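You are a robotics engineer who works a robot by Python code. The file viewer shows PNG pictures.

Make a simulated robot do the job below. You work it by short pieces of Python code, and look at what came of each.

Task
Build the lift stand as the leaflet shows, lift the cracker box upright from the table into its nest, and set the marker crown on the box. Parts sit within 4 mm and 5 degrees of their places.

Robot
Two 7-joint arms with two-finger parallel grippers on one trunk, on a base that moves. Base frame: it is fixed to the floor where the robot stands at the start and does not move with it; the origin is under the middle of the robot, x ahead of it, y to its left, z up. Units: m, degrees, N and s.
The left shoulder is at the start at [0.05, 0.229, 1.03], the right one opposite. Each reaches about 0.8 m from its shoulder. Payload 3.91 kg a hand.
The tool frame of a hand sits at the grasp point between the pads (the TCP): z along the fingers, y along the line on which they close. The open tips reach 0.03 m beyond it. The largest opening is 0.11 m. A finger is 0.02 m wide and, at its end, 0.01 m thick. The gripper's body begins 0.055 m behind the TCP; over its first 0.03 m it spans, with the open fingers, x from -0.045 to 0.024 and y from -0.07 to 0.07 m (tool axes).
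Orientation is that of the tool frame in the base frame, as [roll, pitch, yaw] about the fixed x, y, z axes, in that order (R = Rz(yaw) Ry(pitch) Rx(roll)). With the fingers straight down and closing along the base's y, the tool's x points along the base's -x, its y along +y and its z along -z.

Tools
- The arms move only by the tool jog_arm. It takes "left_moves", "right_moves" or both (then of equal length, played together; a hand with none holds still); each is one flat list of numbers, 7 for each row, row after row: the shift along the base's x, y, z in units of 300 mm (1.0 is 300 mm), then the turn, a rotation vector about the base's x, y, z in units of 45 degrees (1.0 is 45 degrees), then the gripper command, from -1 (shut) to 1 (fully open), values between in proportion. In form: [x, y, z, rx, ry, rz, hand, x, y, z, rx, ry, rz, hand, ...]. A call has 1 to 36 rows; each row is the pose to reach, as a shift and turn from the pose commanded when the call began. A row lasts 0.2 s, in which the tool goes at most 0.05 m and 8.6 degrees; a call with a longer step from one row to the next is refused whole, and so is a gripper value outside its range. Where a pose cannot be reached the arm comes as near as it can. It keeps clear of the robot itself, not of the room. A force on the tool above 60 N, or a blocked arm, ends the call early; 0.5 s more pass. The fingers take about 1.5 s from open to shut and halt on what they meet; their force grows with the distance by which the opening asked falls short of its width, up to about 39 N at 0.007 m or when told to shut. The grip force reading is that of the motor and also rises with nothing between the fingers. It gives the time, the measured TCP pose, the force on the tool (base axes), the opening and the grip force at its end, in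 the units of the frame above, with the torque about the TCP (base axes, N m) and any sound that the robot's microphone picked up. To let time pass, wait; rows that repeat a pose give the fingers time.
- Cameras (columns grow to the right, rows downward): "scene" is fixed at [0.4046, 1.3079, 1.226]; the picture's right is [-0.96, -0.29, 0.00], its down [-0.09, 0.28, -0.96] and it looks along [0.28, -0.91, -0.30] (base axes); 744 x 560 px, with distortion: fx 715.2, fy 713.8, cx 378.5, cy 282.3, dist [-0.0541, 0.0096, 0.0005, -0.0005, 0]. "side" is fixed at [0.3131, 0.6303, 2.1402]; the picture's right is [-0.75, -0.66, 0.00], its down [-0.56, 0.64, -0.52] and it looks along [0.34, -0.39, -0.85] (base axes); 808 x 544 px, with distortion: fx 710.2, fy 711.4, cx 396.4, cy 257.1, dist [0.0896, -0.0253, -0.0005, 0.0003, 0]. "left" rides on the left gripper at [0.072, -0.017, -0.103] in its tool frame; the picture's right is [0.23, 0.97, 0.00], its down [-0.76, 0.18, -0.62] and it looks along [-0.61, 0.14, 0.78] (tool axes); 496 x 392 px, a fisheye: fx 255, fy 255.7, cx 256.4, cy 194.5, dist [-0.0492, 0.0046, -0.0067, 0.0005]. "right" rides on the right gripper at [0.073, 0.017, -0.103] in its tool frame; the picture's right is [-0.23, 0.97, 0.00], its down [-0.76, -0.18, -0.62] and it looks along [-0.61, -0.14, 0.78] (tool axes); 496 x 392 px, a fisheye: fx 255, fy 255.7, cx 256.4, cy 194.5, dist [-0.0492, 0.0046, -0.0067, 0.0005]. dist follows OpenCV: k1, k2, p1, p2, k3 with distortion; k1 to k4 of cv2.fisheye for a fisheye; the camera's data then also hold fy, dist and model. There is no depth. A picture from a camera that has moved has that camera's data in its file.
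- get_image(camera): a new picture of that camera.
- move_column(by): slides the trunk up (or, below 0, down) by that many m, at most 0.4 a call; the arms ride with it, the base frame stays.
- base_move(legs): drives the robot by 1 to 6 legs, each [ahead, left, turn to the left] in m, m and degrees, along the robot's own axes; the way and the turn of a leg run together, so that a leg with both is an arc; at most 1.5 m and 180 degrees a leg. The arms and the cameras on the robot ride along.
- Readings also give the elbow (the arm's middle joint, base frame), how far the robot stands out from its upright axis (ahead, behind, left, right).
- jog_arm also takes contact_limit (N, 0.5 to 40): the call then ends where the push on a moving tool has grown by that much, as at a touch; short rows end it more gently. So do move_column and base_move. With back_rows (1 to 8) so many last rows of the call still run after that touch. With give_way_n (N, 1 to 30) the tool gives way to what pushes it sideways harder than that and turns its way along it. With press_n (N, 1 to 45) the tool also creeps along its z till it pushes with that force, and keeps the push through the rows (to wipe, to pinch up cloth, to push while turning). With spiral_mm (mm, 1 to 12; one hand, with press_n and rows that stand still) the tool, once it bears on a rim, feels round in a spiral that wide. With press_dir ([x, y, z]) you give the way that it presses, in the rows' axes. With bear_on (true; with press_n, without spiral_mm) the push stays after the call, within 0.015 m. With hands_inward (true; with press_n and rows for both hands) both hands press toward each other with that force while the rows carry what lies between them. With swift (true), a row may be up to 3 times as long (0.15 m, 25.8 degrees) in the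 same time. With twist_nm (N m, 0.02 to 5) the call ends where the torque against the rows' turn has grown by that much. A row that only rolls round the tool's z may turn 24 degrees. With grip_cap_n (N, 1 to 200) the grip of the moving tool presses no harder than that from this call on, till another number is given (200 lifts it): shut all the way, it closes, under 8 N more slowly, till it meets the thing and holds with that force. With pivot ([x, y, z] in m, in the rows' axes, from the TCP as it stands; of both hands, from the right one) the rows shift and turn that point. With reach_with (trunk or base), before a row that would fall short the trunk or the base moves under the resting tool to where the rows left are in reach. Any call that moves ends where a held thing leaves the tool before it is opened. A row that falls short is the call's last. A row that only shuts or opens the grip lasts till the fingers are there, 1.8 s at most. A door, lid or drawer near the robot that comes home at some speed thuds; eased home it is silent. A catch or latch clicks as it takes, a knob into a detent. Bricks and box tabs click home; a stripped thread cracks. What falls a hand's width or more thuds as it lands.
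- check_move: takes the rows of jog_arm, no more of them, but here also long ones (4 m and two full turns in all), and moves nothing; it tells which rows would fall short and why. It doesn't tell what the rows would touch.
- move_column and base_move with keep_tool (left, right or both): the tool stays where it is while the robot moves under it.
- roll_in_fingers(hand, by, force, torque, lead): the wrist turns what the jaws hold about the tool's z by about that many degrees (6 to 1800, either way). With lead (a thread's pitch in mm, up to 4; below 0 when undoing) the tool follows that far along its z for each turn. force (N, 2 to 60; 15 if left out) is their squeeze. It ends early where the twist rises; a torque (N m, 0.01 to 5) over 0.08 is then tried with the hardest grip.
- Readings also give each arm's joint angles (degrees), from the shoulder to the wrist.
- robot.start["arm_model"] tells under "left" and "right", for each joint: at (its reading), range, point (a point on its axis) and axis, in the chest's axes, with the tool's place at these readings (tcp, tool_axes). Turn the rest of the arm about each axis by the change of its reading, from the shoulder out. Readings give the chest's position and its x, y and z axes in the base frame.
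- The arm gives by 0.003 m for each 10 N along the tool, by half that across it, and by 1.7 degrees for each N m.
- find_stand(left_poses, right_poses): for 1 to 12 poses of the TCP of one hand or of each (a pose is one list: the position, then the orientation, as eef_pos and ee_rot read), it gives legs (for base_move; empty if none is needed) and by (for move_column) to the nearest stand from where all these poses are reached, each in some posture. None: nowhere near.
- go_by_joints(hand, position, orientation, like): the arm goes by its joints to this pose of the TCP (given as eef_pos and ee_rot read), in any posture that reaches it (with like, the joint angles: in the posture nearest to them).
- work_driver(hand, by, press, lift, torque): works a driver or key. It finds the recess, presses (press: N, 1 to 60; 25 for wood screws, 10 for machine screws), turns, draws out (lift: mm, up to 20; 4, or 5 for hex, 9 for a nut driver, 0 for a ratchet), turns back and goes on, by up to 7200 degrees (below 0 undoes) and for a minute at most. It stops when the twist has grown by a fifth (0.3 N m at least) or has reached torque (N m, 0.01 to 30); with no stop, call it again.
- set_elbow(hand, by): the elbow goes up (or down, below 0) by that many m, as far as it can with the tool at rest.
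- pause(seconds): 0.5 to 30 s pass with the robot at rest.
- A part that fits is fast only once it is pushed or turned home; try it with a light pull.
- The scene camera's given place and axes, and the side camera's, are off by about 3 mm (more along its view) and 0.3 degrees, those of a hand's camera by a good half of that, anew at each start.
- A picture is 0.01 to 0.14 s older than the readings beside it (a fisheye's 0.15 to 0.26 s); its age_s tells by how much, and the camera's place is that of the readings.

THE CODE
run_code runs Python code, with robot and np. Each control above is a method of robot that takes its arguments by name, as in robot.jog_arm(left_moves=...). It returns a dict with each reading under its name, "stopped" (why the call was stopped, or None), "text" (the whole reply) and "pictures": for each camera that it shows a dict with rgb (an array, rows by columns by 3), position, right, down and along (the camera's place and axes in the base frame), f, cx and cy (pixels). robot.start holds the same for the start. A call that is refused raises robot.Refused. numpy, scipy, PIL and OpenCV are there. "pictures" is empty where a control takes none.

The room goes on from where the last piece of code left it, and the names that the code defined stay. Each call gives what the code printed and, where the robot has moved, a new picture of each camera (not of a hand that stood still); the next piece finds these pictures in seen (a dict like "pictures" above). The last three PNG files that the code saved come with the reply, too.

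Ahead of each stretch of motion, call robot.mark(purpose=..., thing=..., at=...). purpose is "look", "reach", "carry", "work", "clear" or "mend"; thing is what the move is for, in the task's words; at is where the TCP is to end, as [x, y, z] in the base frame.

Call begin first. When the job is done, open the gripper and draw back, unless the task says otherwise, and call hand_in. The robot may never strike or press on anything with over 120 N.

Request:
begin()

```text
The code runs in /workdir/runs/start0.
t: 0.0
left_eef_pos: [0.3141, 0.4737, 0.9203]
left_ee_rot: [180.0, 0.0, -180.0]
left_wrist_force: [-0.2, -0.4, 0.7]
left_moment: [-0.01, -0.04, 0.02]
left_gripper_width: 0.11
left_gripper_force: 0.1
left_joint angles: [39.9, 104.7, -33.2, 113.2, 103.3, -92.5, 14.7]
left_elbow: [0.0197, 0.5313, 1.0935]
right_eef_pos: [0.3759, -0.1801, 0.9266]
right_ee_rot: [180.0, 0.0, 180.0]
right_wrist_force: [-0.2, 0.8, 0.1]
right_moment: [-0.05, 0.0, 0.01]
right_gripper_width: 0.1101
right_gripper_force: 0.0
right_joint angles: [77.1, 44.3, -57.1, 119.7, -86.3, 115.2, -106.5]
right_elbow: [0.2783, -0.4337, 0.9883]
trunk travel left (down, up): [-0.25, 0.253]
robot x, y, heading: [0.0006, -0.0007, -0.1]
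stands out: [0.421, 0.295, 0.593, 0.504]
chest position: [-0.0006, -0.0004, 1.0313]
chest axes: [[1.0, 0.0, 0.0], [0.0, 1.0, 0.0], [0.0, 0.0, 1.0]]
at 0 s; pictures: scene, right, left, side
```

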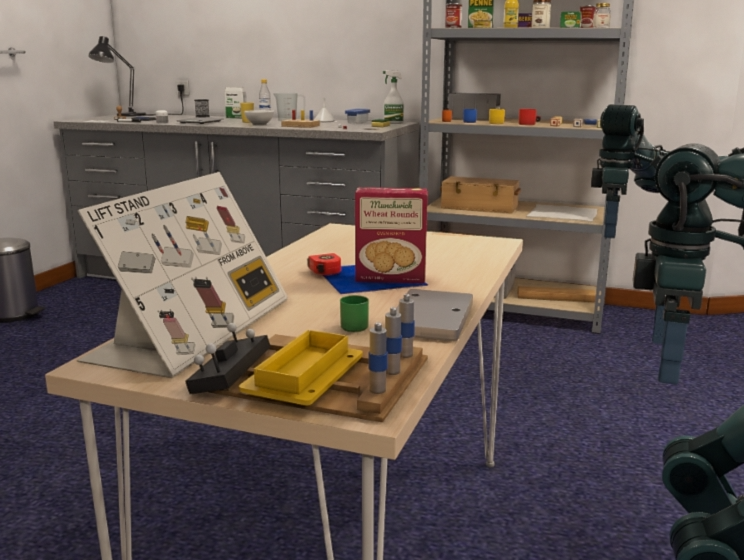

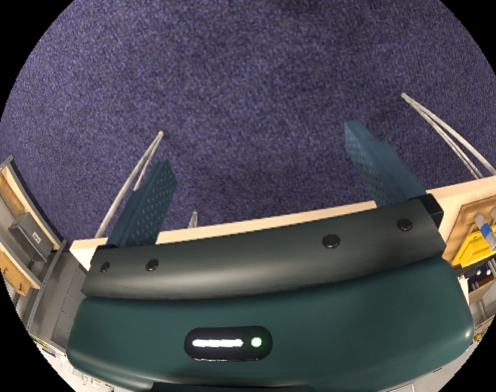

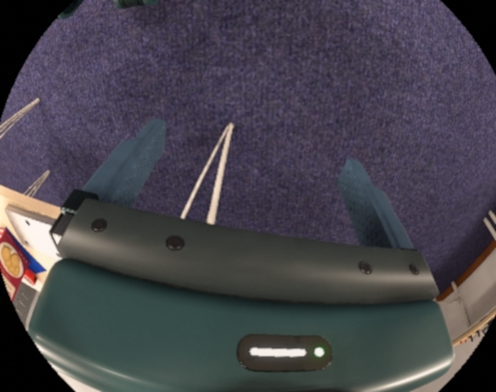

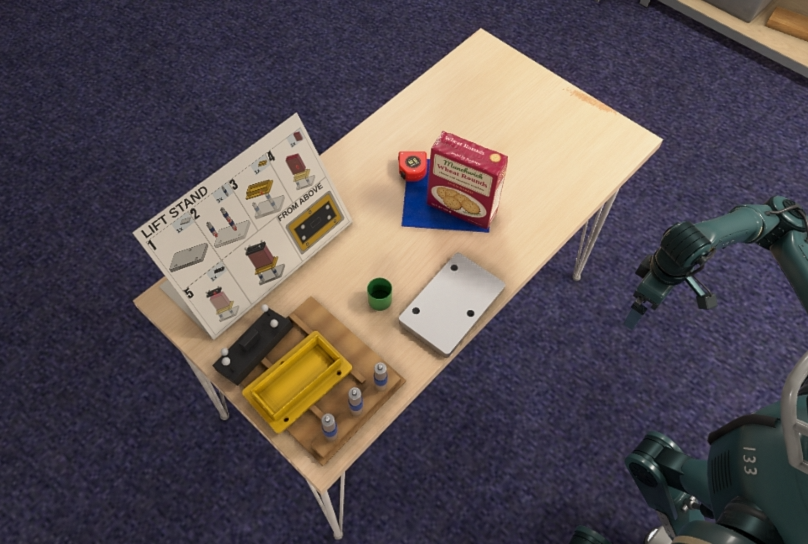

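```python
from PIL import Image
import cv2
print(robot.start.keys())
P=robot.start['pictures']
for k,v in P.items(): print(k,{a:(b if a!='rgb' else b.shape) for a,b in v.items()})
def crop(img,x0,y0,x1,y1,s,name):
    im=cv2.resize(img[y0:y1,x0:x1],None,fx=s,fy=s,interpolation=cv2.INTER_CUBIC)
    Image.fromarray(im).save(name)
crop(P['scene']['rgb'],70,165,300,385,5,'a.png')
crop(P['side']['rgb'],125,105,360,345,5,'b.png')
crop(P['side']['rgb'],200,240,520,480,4,'c.png')
print(robot.start['arm_model'])
```

```text
dict_keys(['stopped', 'text', 't', 'left_eef_pos', 'left_ee_rot', 'left_wrist_force', 'left_moment', 'left_gripper_width', 'left_gripper_force', 'left_joint angles', 'left_elbow', 'right_eef_pos', 'right_ee_rot', 'right_wrist_force', 'right_moment', 'right_gripper_width', 'right_gripper_force', 'right_joint angles', 'right_elbow', 'trunk travel left (down, up)', 'robot x, y, heading', 'stands out', 'chest position', 'chest axes', 'pictures', 'arm_model'])
scene {'position': array([0.4046, 1.3079, 1.226 ]), 'right': array([-0.9557, -0.2944,  0.    ]), 'down': array([-0.0871,  0.2827, -0.9553]), 'along': array([ 0.2812, -0.9129, -0.2958]), 'f': 715.2, 'cx': 378.5, 'cy': 282.3, 'fy': 713.8, 'dist': array([-0.0541,  0.0096,  0.0005, -0.0005,  0.    ]), 'model': 'radial', 'age_s': 0.022, 'rgb': (560, 744, 3)}
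right {'position': array([ 0.3024, -0.1621,  1.0306]), 'right': array([ 0.2278,  0.9737, -0.0019]), 'down': array([ 0.7618, -0.177 ,  0.6232]), 'along': array([ 0.6065, -0.1434, -0.7821]), 'f': 255.0, 'cx': 256.4, 'cy': 194.5, 'fy': 255.7, 'dist': array([-0.0492,  0.0046, -0.0067,  0.0005]), 'model': 'fisheye', 'age_s': 0.194, 'rgb': (392, 496, 3)}
left {'position': array([0.241 , 0.4579, 1.025 ]), 'right': array([-2.267e-01,  9.740e-01, -4.000e-04]), 'down': array([0.7611, 0.1774, 0.624 ]), 'along': array([ 0.6078,  0.1411, -0.7815]), 'f': 255.0, 'cx': 256.4, 'cy': 194.5, 'fy': 255.7, 'dist': array([-0.0492,  0.0046, -0.0067,  0.0005]), 'model': 'fisheye', 'age_s': 0.172, 'rgb': (392, 496, 3)}
side {'position': array([0.3131, 0.6303, 2.1402]), 'right': array([-0.7512, -0.66  ,  0.    ]), 'down': array([-0.5635,  0.6413, -0.5207]), 'along': array([ 0.3437, -0.3912, -0.8537]), 'f': 710.2, 'cx': 396.4, 'cy': 257.1, 'fy': 711.4, 'dist': array([ 0.0896, -0.0253, -0.0005,  0.0003,  0.    ]), 'model': 'radial', 'age_s': 0.016, 'rgb': (544, 808, 3)}
{'left': {'at': [39.95, 104.68, -33.25, 113.19, 103.3, -92.49, 14.66], 'range': [[-66.0, 170.0], [-23.0, 147.0], [-147.0, 147.0], [2.0, 144.0], [-164.0, 164.0], [-115.0, 115.0], [-172.0, 172.0]], 'point': [[0.05, 0.1646, 0.0], [0.05, 0.229, 0.0], [0.0349, 0.319, 0.0181], [0.0192, 0.5317, 0.0629], [0.1167, 0.5262, 0.0716], [0.3138, 0.4746, 0.0805], [0.3138, 0.4746, 0.0255]], 'axis': [[0.0, -1.0, 0.0], [0.7666, 0.0, 0.6421], [0.1628, -0.9673, -0.1943], [0.0992, 0.212, -0.9722], [-0.9664, 0.2532, -0.0433], [-0.2535, -0.9673, -0.0003], [0.0, -0.0003, 1.0]], 'slides': [False, False, False, False, False, False, False], 'tcp': [0.3139, 0.4746, -0.1095], 'tool_axes': [[-1.0, 0.0004, 0.0], [0.0004, 1.0, 0.0003], [0.0, 0.0003, -1.0]]}, 'right':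 {'at': [77.09, 44.35, -57.1, 119.74, -86.28, 115.16, -106.47], 'range': [[-66.0, 170.0], [-23.0, 147.0], [-147.0, 147.0], [2.0, 144.0], [-164.0, 164.0], [-115.0, 115.0], [-172.0, 172.0]], 'point': [[0.05, -0.1646, 0.0], [0.05, -0.229, 0.0], [0.1148, -0.294, -0.0149], [0.28, -0.4337, -0.0415], [0.3235, -0.3565, 0.0004], [0.3758, -0.1794, 0.0872], [0.3758, -0.1794, 0.0322]], 'axis': [[0.0, -1.0, 0.0], [-0.2233, 0.0, -0.9747], [0.6971, -0.699, -0.1597], [-0.1825, -0.3884, 0.9032], [0.2563, 0.8681, 0.4251], [-0.959, 0.2833, -0.0001], [0.0001, -0.0001, -1.0]], 'slides': [False, False, False, False, False, False, False], 'tcp': [0.3759, -0.1795, -0.1028], 'tool_axes': [[-1.0, -0.0002, -0.0001], [-0.0002, 1.0, -0.0001], [0.0001, -0.0001, -1.0]]}}
at 0 s; pictures: a.png, b.png, c.png
```

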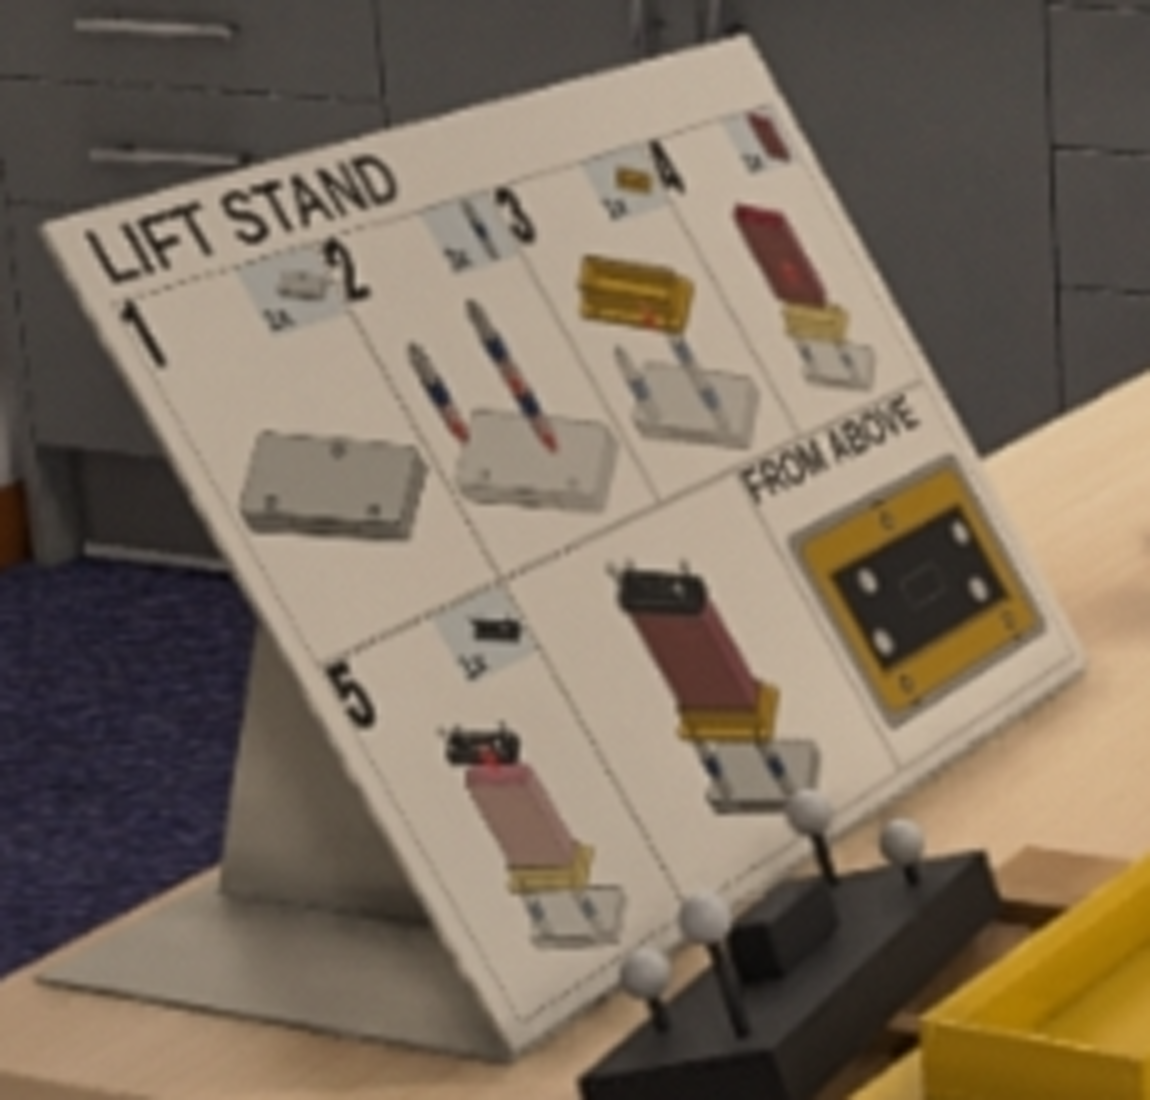

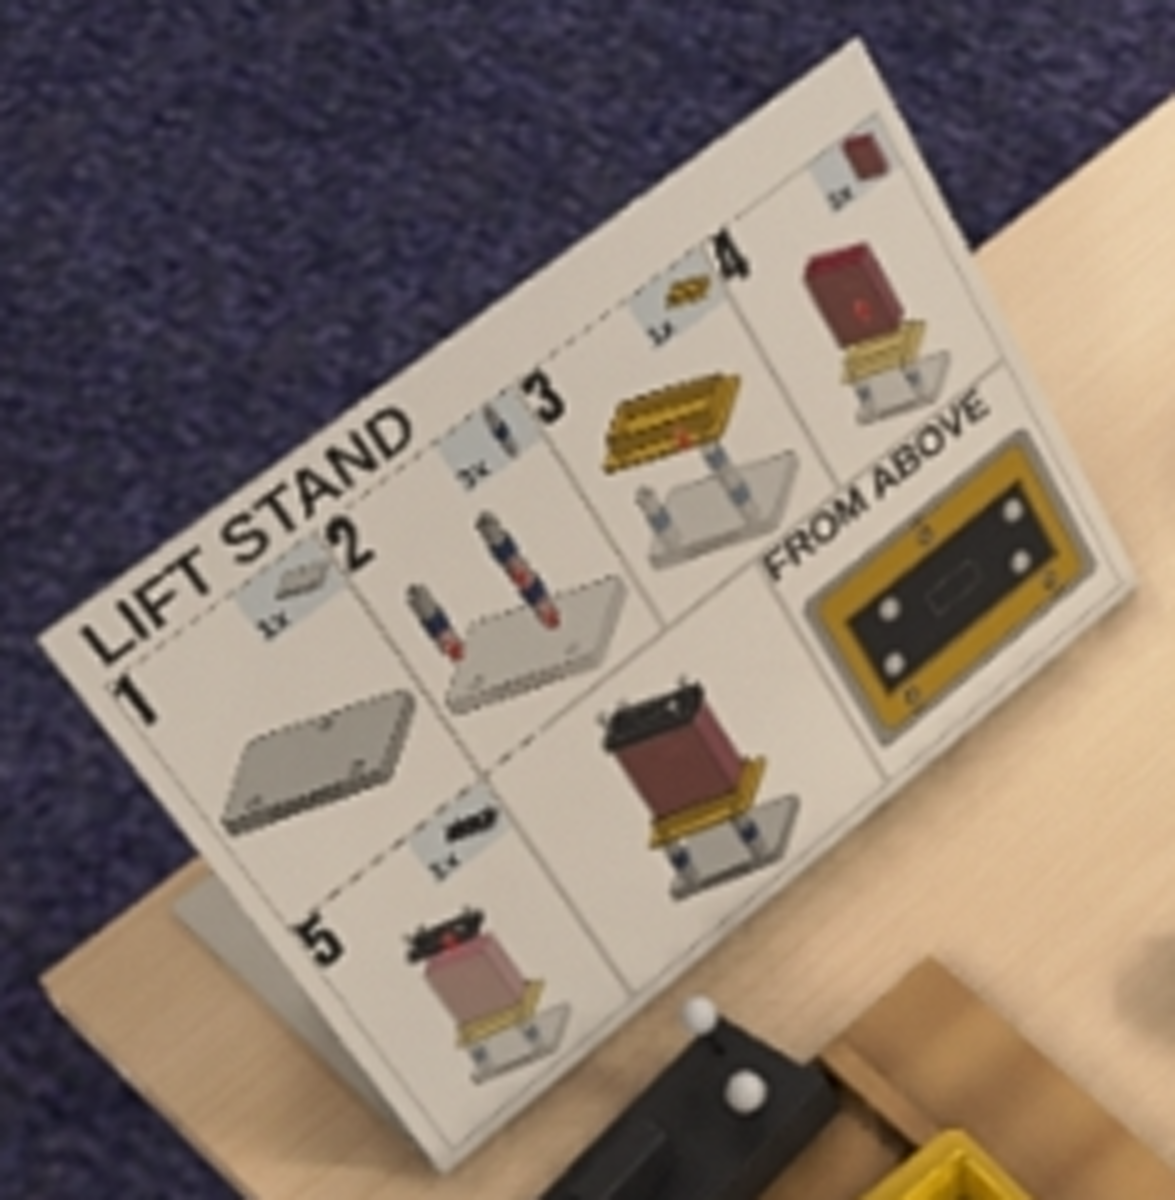

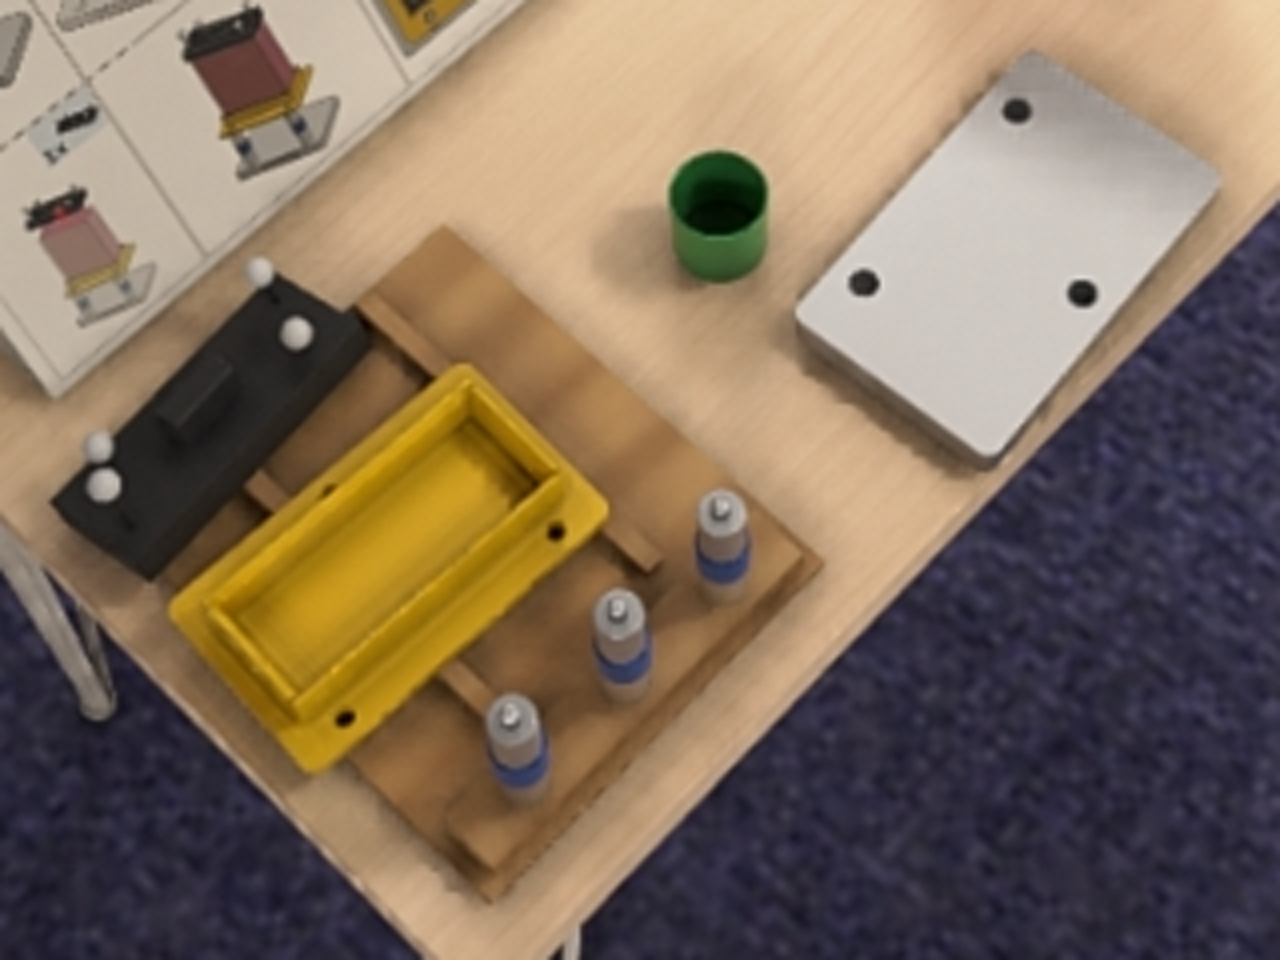

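```python
from scipy.spatial.transform import Rotation as Rot
from scipy.optimize import least_squares
np.set_printoptions(precision=4,suppress=True,linewidth=150)
def Kof(c): return np.array([[c['f'],0,c['cx']],[0,c['fy'],c['cy']],[0,0,1.]])
def Rof(c):
    R=np.array([c['right'],c['down'],c['along']],float)
    u,s,vt=np.linalg.svd(R); return u@vt
def proj(c,X):
    X=np.atleast_2d(np.array(X,float)); Y=(X-c['position'])@Rof(c).T
    if c['model']=='fisheye':
        r=np.hypot(Y[:,0],Y[:,1]); th=np.arctan2(r,Y[:,2]); k=c['dist']
        td=th*(1+k[0]*th**2+k[1]*th**4+k[2]*th**6+k[3]*th**8)
        s=td/np.maximum(r,1e-12)
        return np.stack([c['f']*Y[:,0]*s+c['cx'],c['fy']*Y[:,1]*s+c['cy']],1)
    p,_=cv2.projectPoints(Y.reshape(-1,1,3),np.zeros(3),np.zeros(3),Kof(c),np.array(c['dist'],float))
    return p.reshape(-1,2)
def ray(c,uv):
    uv=np.array(uv,float).reshape(-1,2)
    if c['model']=='fisheye':
        x=(uv[:,0]-c['cx'])/c['f']; y=(uv[:,1]-c['cy'])/c['fy']; td=np.hypot(x,y); th=td.copy(); k=c['dist']
        for _ in range(30):
            f=th*(1+k[0]*th**2+k[1]*th**4+k[2]*th**6+k[3]*th**8)-td
            df=1+3*k[0]*th**2+5*k[1]*th**4+7*k[2]*th**6+9*k[3]*th**8
            th=th-f/df
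        s=np.sin(th)/np.maximum(td,1e-12)
        d=np.stack([x*s,y*s,np.cos(th)],1)
    else:
        n=cv2.undistortPoints(uv.reshape(-1,1,2),Kof(c),np.array(c['dist'],float)).reshape(-1,2)
        d=np.c_[n,np.ones(len(n))]
    d=d@Rof(c); return d/np.linalg.norm(d,axis=1,keepdims=True)
def onz(c,uv,z):
    d=ray(c,uv); t=(z-c['position'][2])/d[:,2]; return (c['position']+d*t[:,None]).squeeze()
def tri(obs):
    A=np.zeros((3,3));b=np.zeros(3)
    for c,uv in obs:
        d=ray(c,uv)[0]; M=np.eye(3)-np.outer(d,d); A+=M; b+=M@c['position']
    X=np.linalg.solve(A,b)
    return X,[np.round(proj(c,X)[0]-uv,1) for c,uv in obs]
def zoom(c,x0,y0,x1,y1,s,name,pts=None,grid=10,gam=1.0,lines=None):
    img=c['rgb']
    sub=img[y0:y1,x0:x1].astype(np.float32)/255
    sub=(sub**gam*255)
    im=np.clip(cv2.resize(sub,None,fx=s,fy=s,interpolation=cv2.INTER_CUBIC),0,255).astype(np.uint8).copy()
    f=lambda u,v:(int(round((u-x0+.5)*s-.5)),int(round((v-y0+.5)*s-.5)))
    if grid:
        for u in range((x0//grid+1)*grid,x1,grid):
            p=f(u,y0); cv2.line(im,(p[0],0),(p[0],8),(255,255,0),1); cv2.putText(im,str(u),(p[0]-12,20),0,0.4,(255,255,0),1)
        for v in range((y0//grid+1)*grid,y1,grid):
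            p=f(x0,v); cv2.line(im,(0,p[1]),(8,p[1]),(255,255,0),1); cv2.putText(im,str(v),(10,p[1]+4),0,0.4,(255,255,0),1)
    if pts is not None:
        for u,v in proj(c,pts): cv2.drawMarker(im,f(u,v),(255,0,0),cv2.MARKER_CROSS,9,1)
    if lines is not None:
        for L in lines:
            L=np.array(L); Q=np.concatenate([np.linspace(L[i],L[i+1],8) for i in range(len(L)-1)])
            q=np.array([f(u,v) for u,v in proj(c,Q)],np.int32); cv2.polylines(im,[q],False,(0,255,255),1,cv2.LINE_AA)
    Image.fromarray(im).save(name)
S0=P['scene'];D0=P['side']
zoom(S0,175,280,335,420,8,'a.png',gam=0.7)
zoom(S0,325,275,485,425,8,'b.png')
zoom(S0,295,175,445,305,8,'c.png')
```

```text
at 0 s; pictures: a.png, b.png, c.png
```

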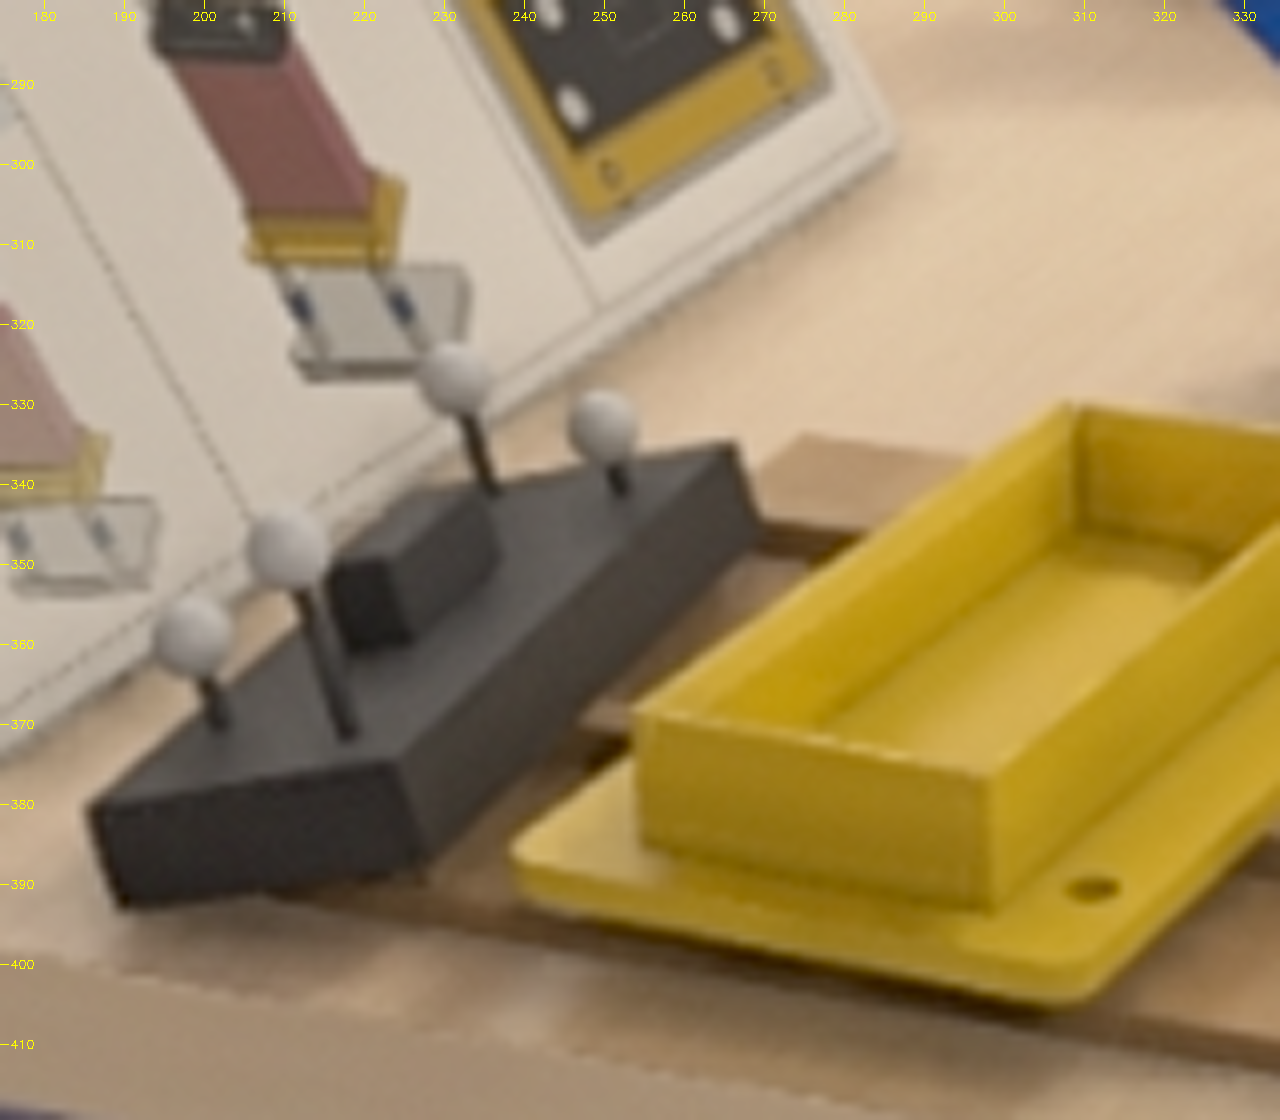

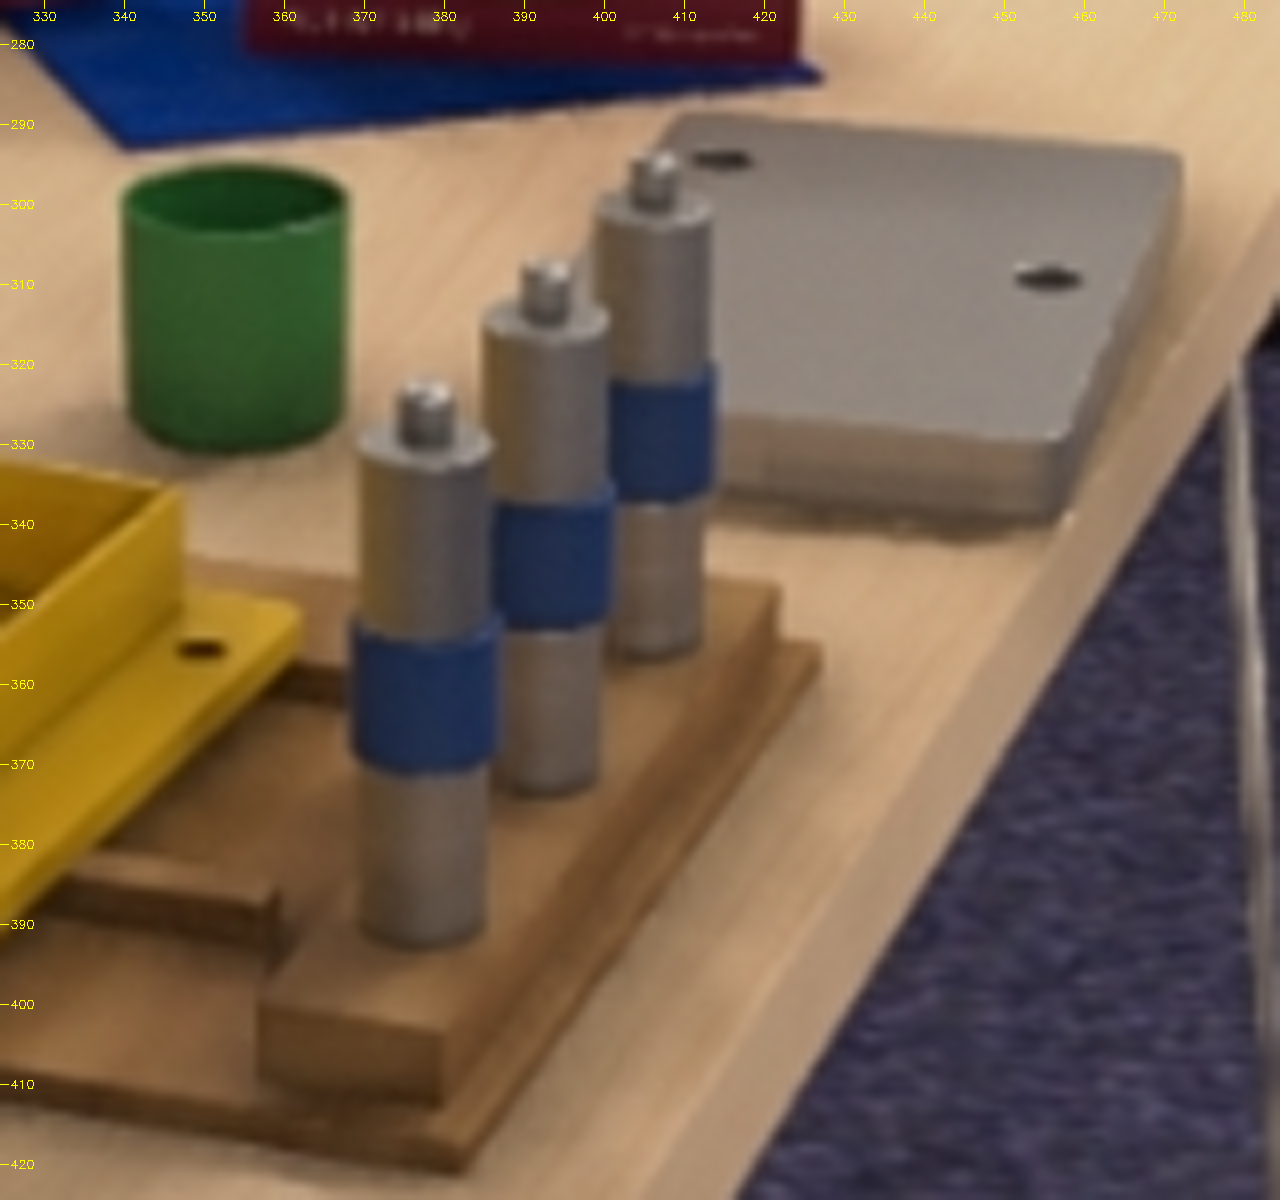

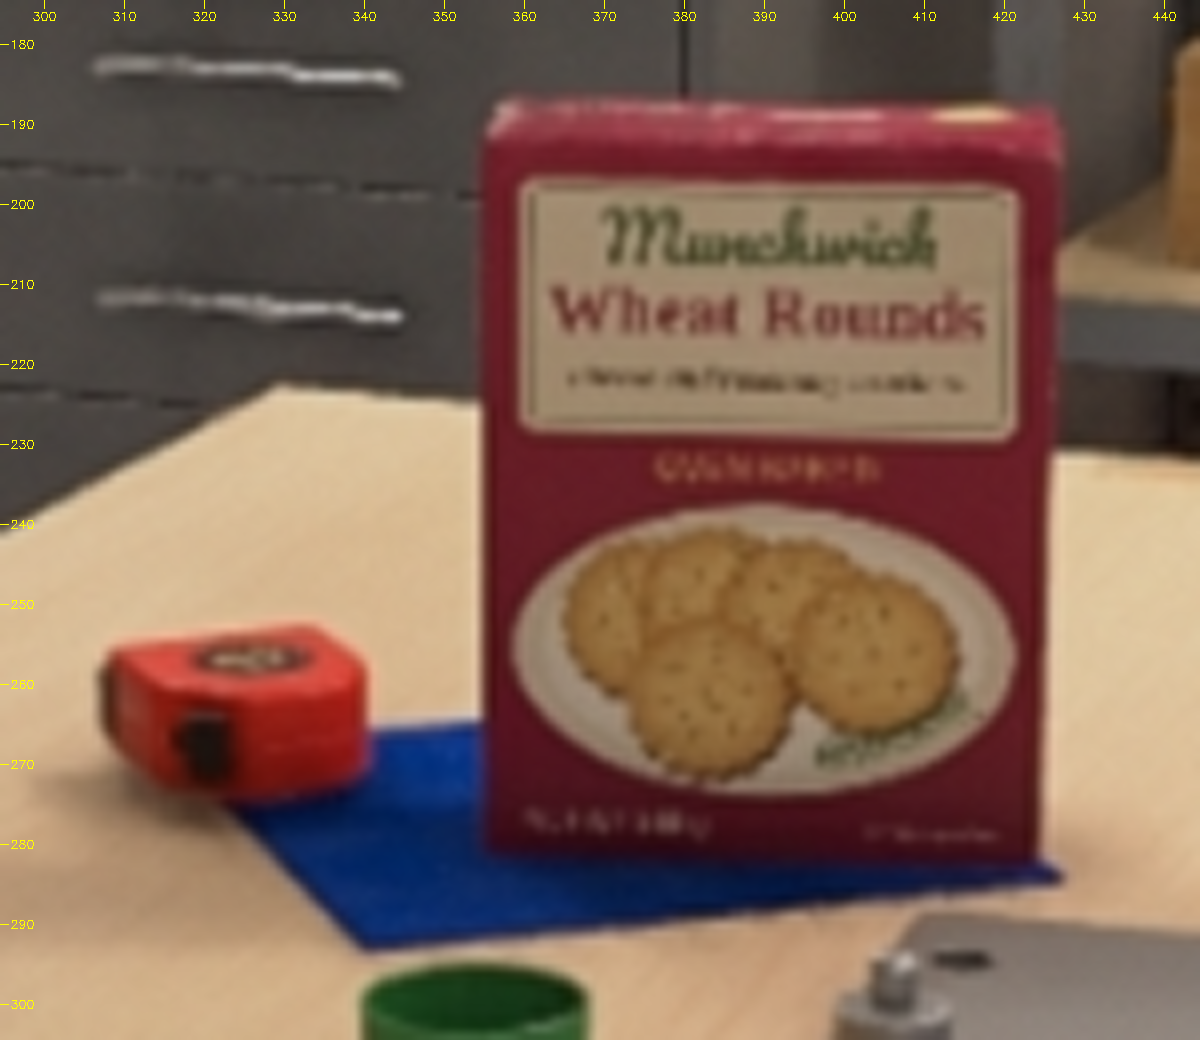

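```python
zoom(D0,205,295,360,440,8,'a.png',gam=0.7)
zoom(D0,385,240,515,365,9,'b.png')
zoom(D0,390,120,520,240,9,'c.png')
```

```text
at 0 s; pictures: a.png, b.png, c.png
```

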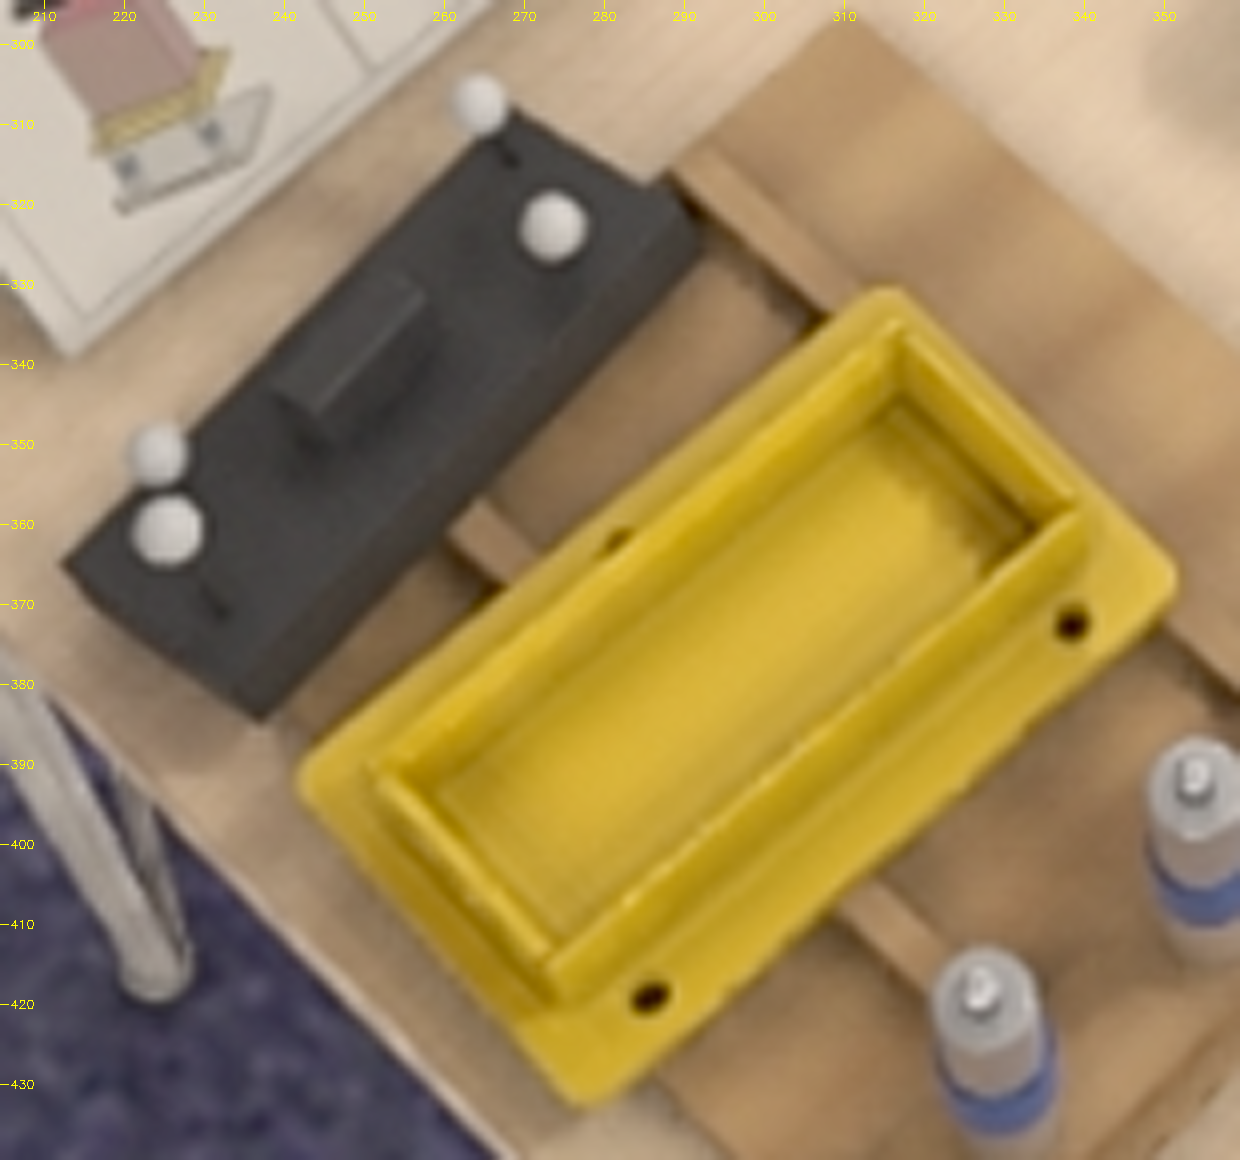

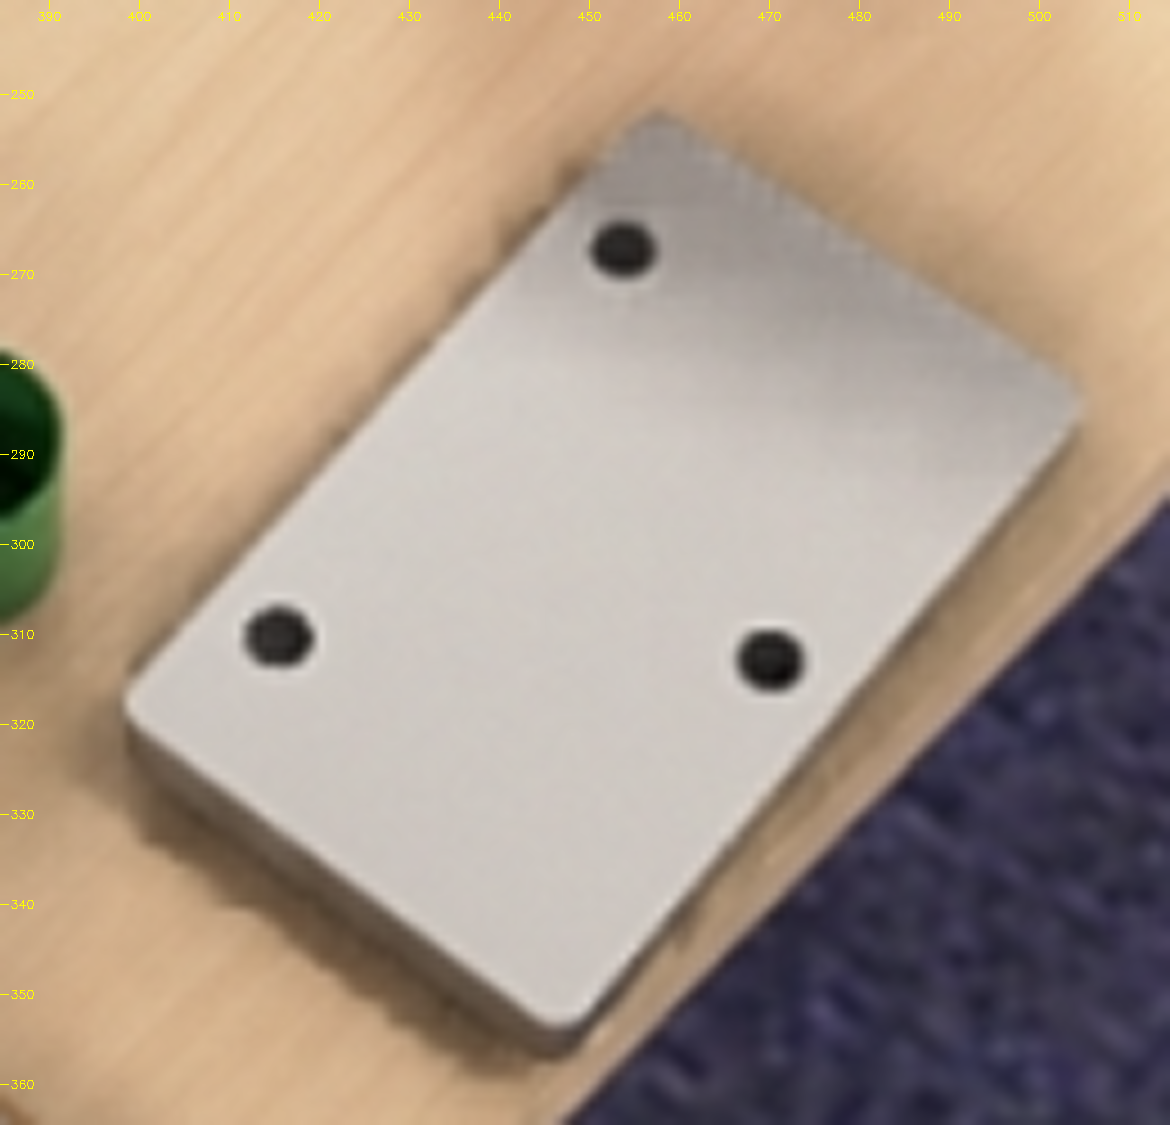

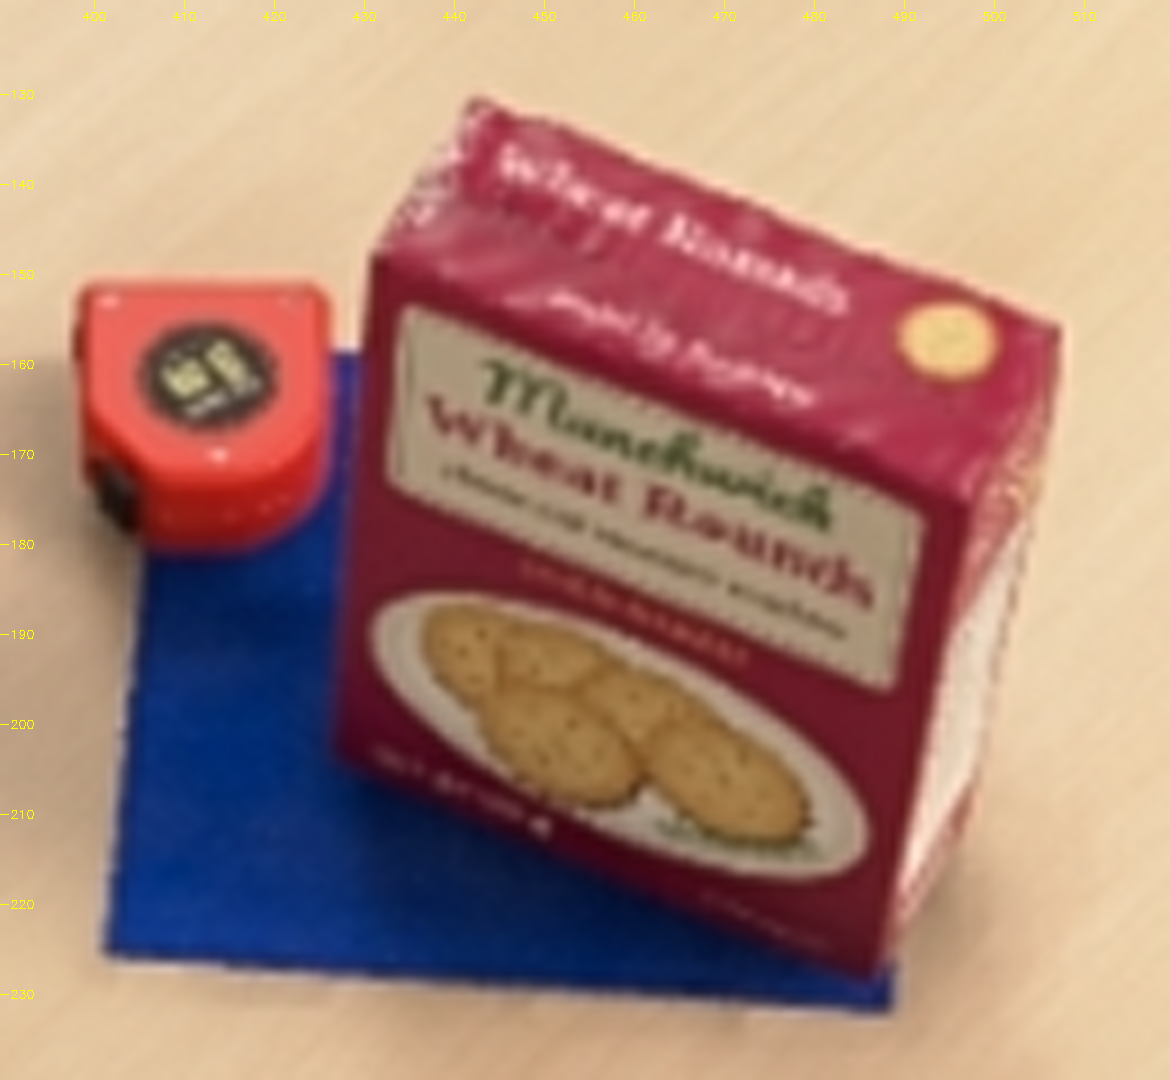

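```python
zoom(D0,300,350,410,470,10,'a.png')
def rect(c,q,name,W=1400,H=1000):
    # q: TL,TR,BR,BL pixel
    d=ray(c,q)@Rof(c).T; n=d[:,:2]/d[:,2:]
    Hm=cv2.getPerspectiveTransform(np.float32([[0,0],[W,0],[W,H],[0,H]]),np.float32(n))
    gx,gy=np.meshgrid(np.arange(W),np.arange(H)); g=np.stack([gx,gy,np.ones_like(gx)],-1).reshape(-1,3)@Hm.T
    g=g/g[:,2:]; X=g@Rof(c)+c['position']; p=proj(c,X).reshape(H,W,2).astype(np.float32)
    im=cv2.remap(c['rgb'],p[...,0],p[...,1],cv2.INTER_CUBIC); Image.fromarray(im).save(name); return im
r1=rect(S0,[[78,209],[220,171.5],[286.5,298],[172,376]],'b.png')
r2=rect(D0,[[132.3,232],[296.7,112],[352,222],[213.5,339]],'c.png')
```

```text
at 0 s; pictures: a.png, b.png, c.png
```

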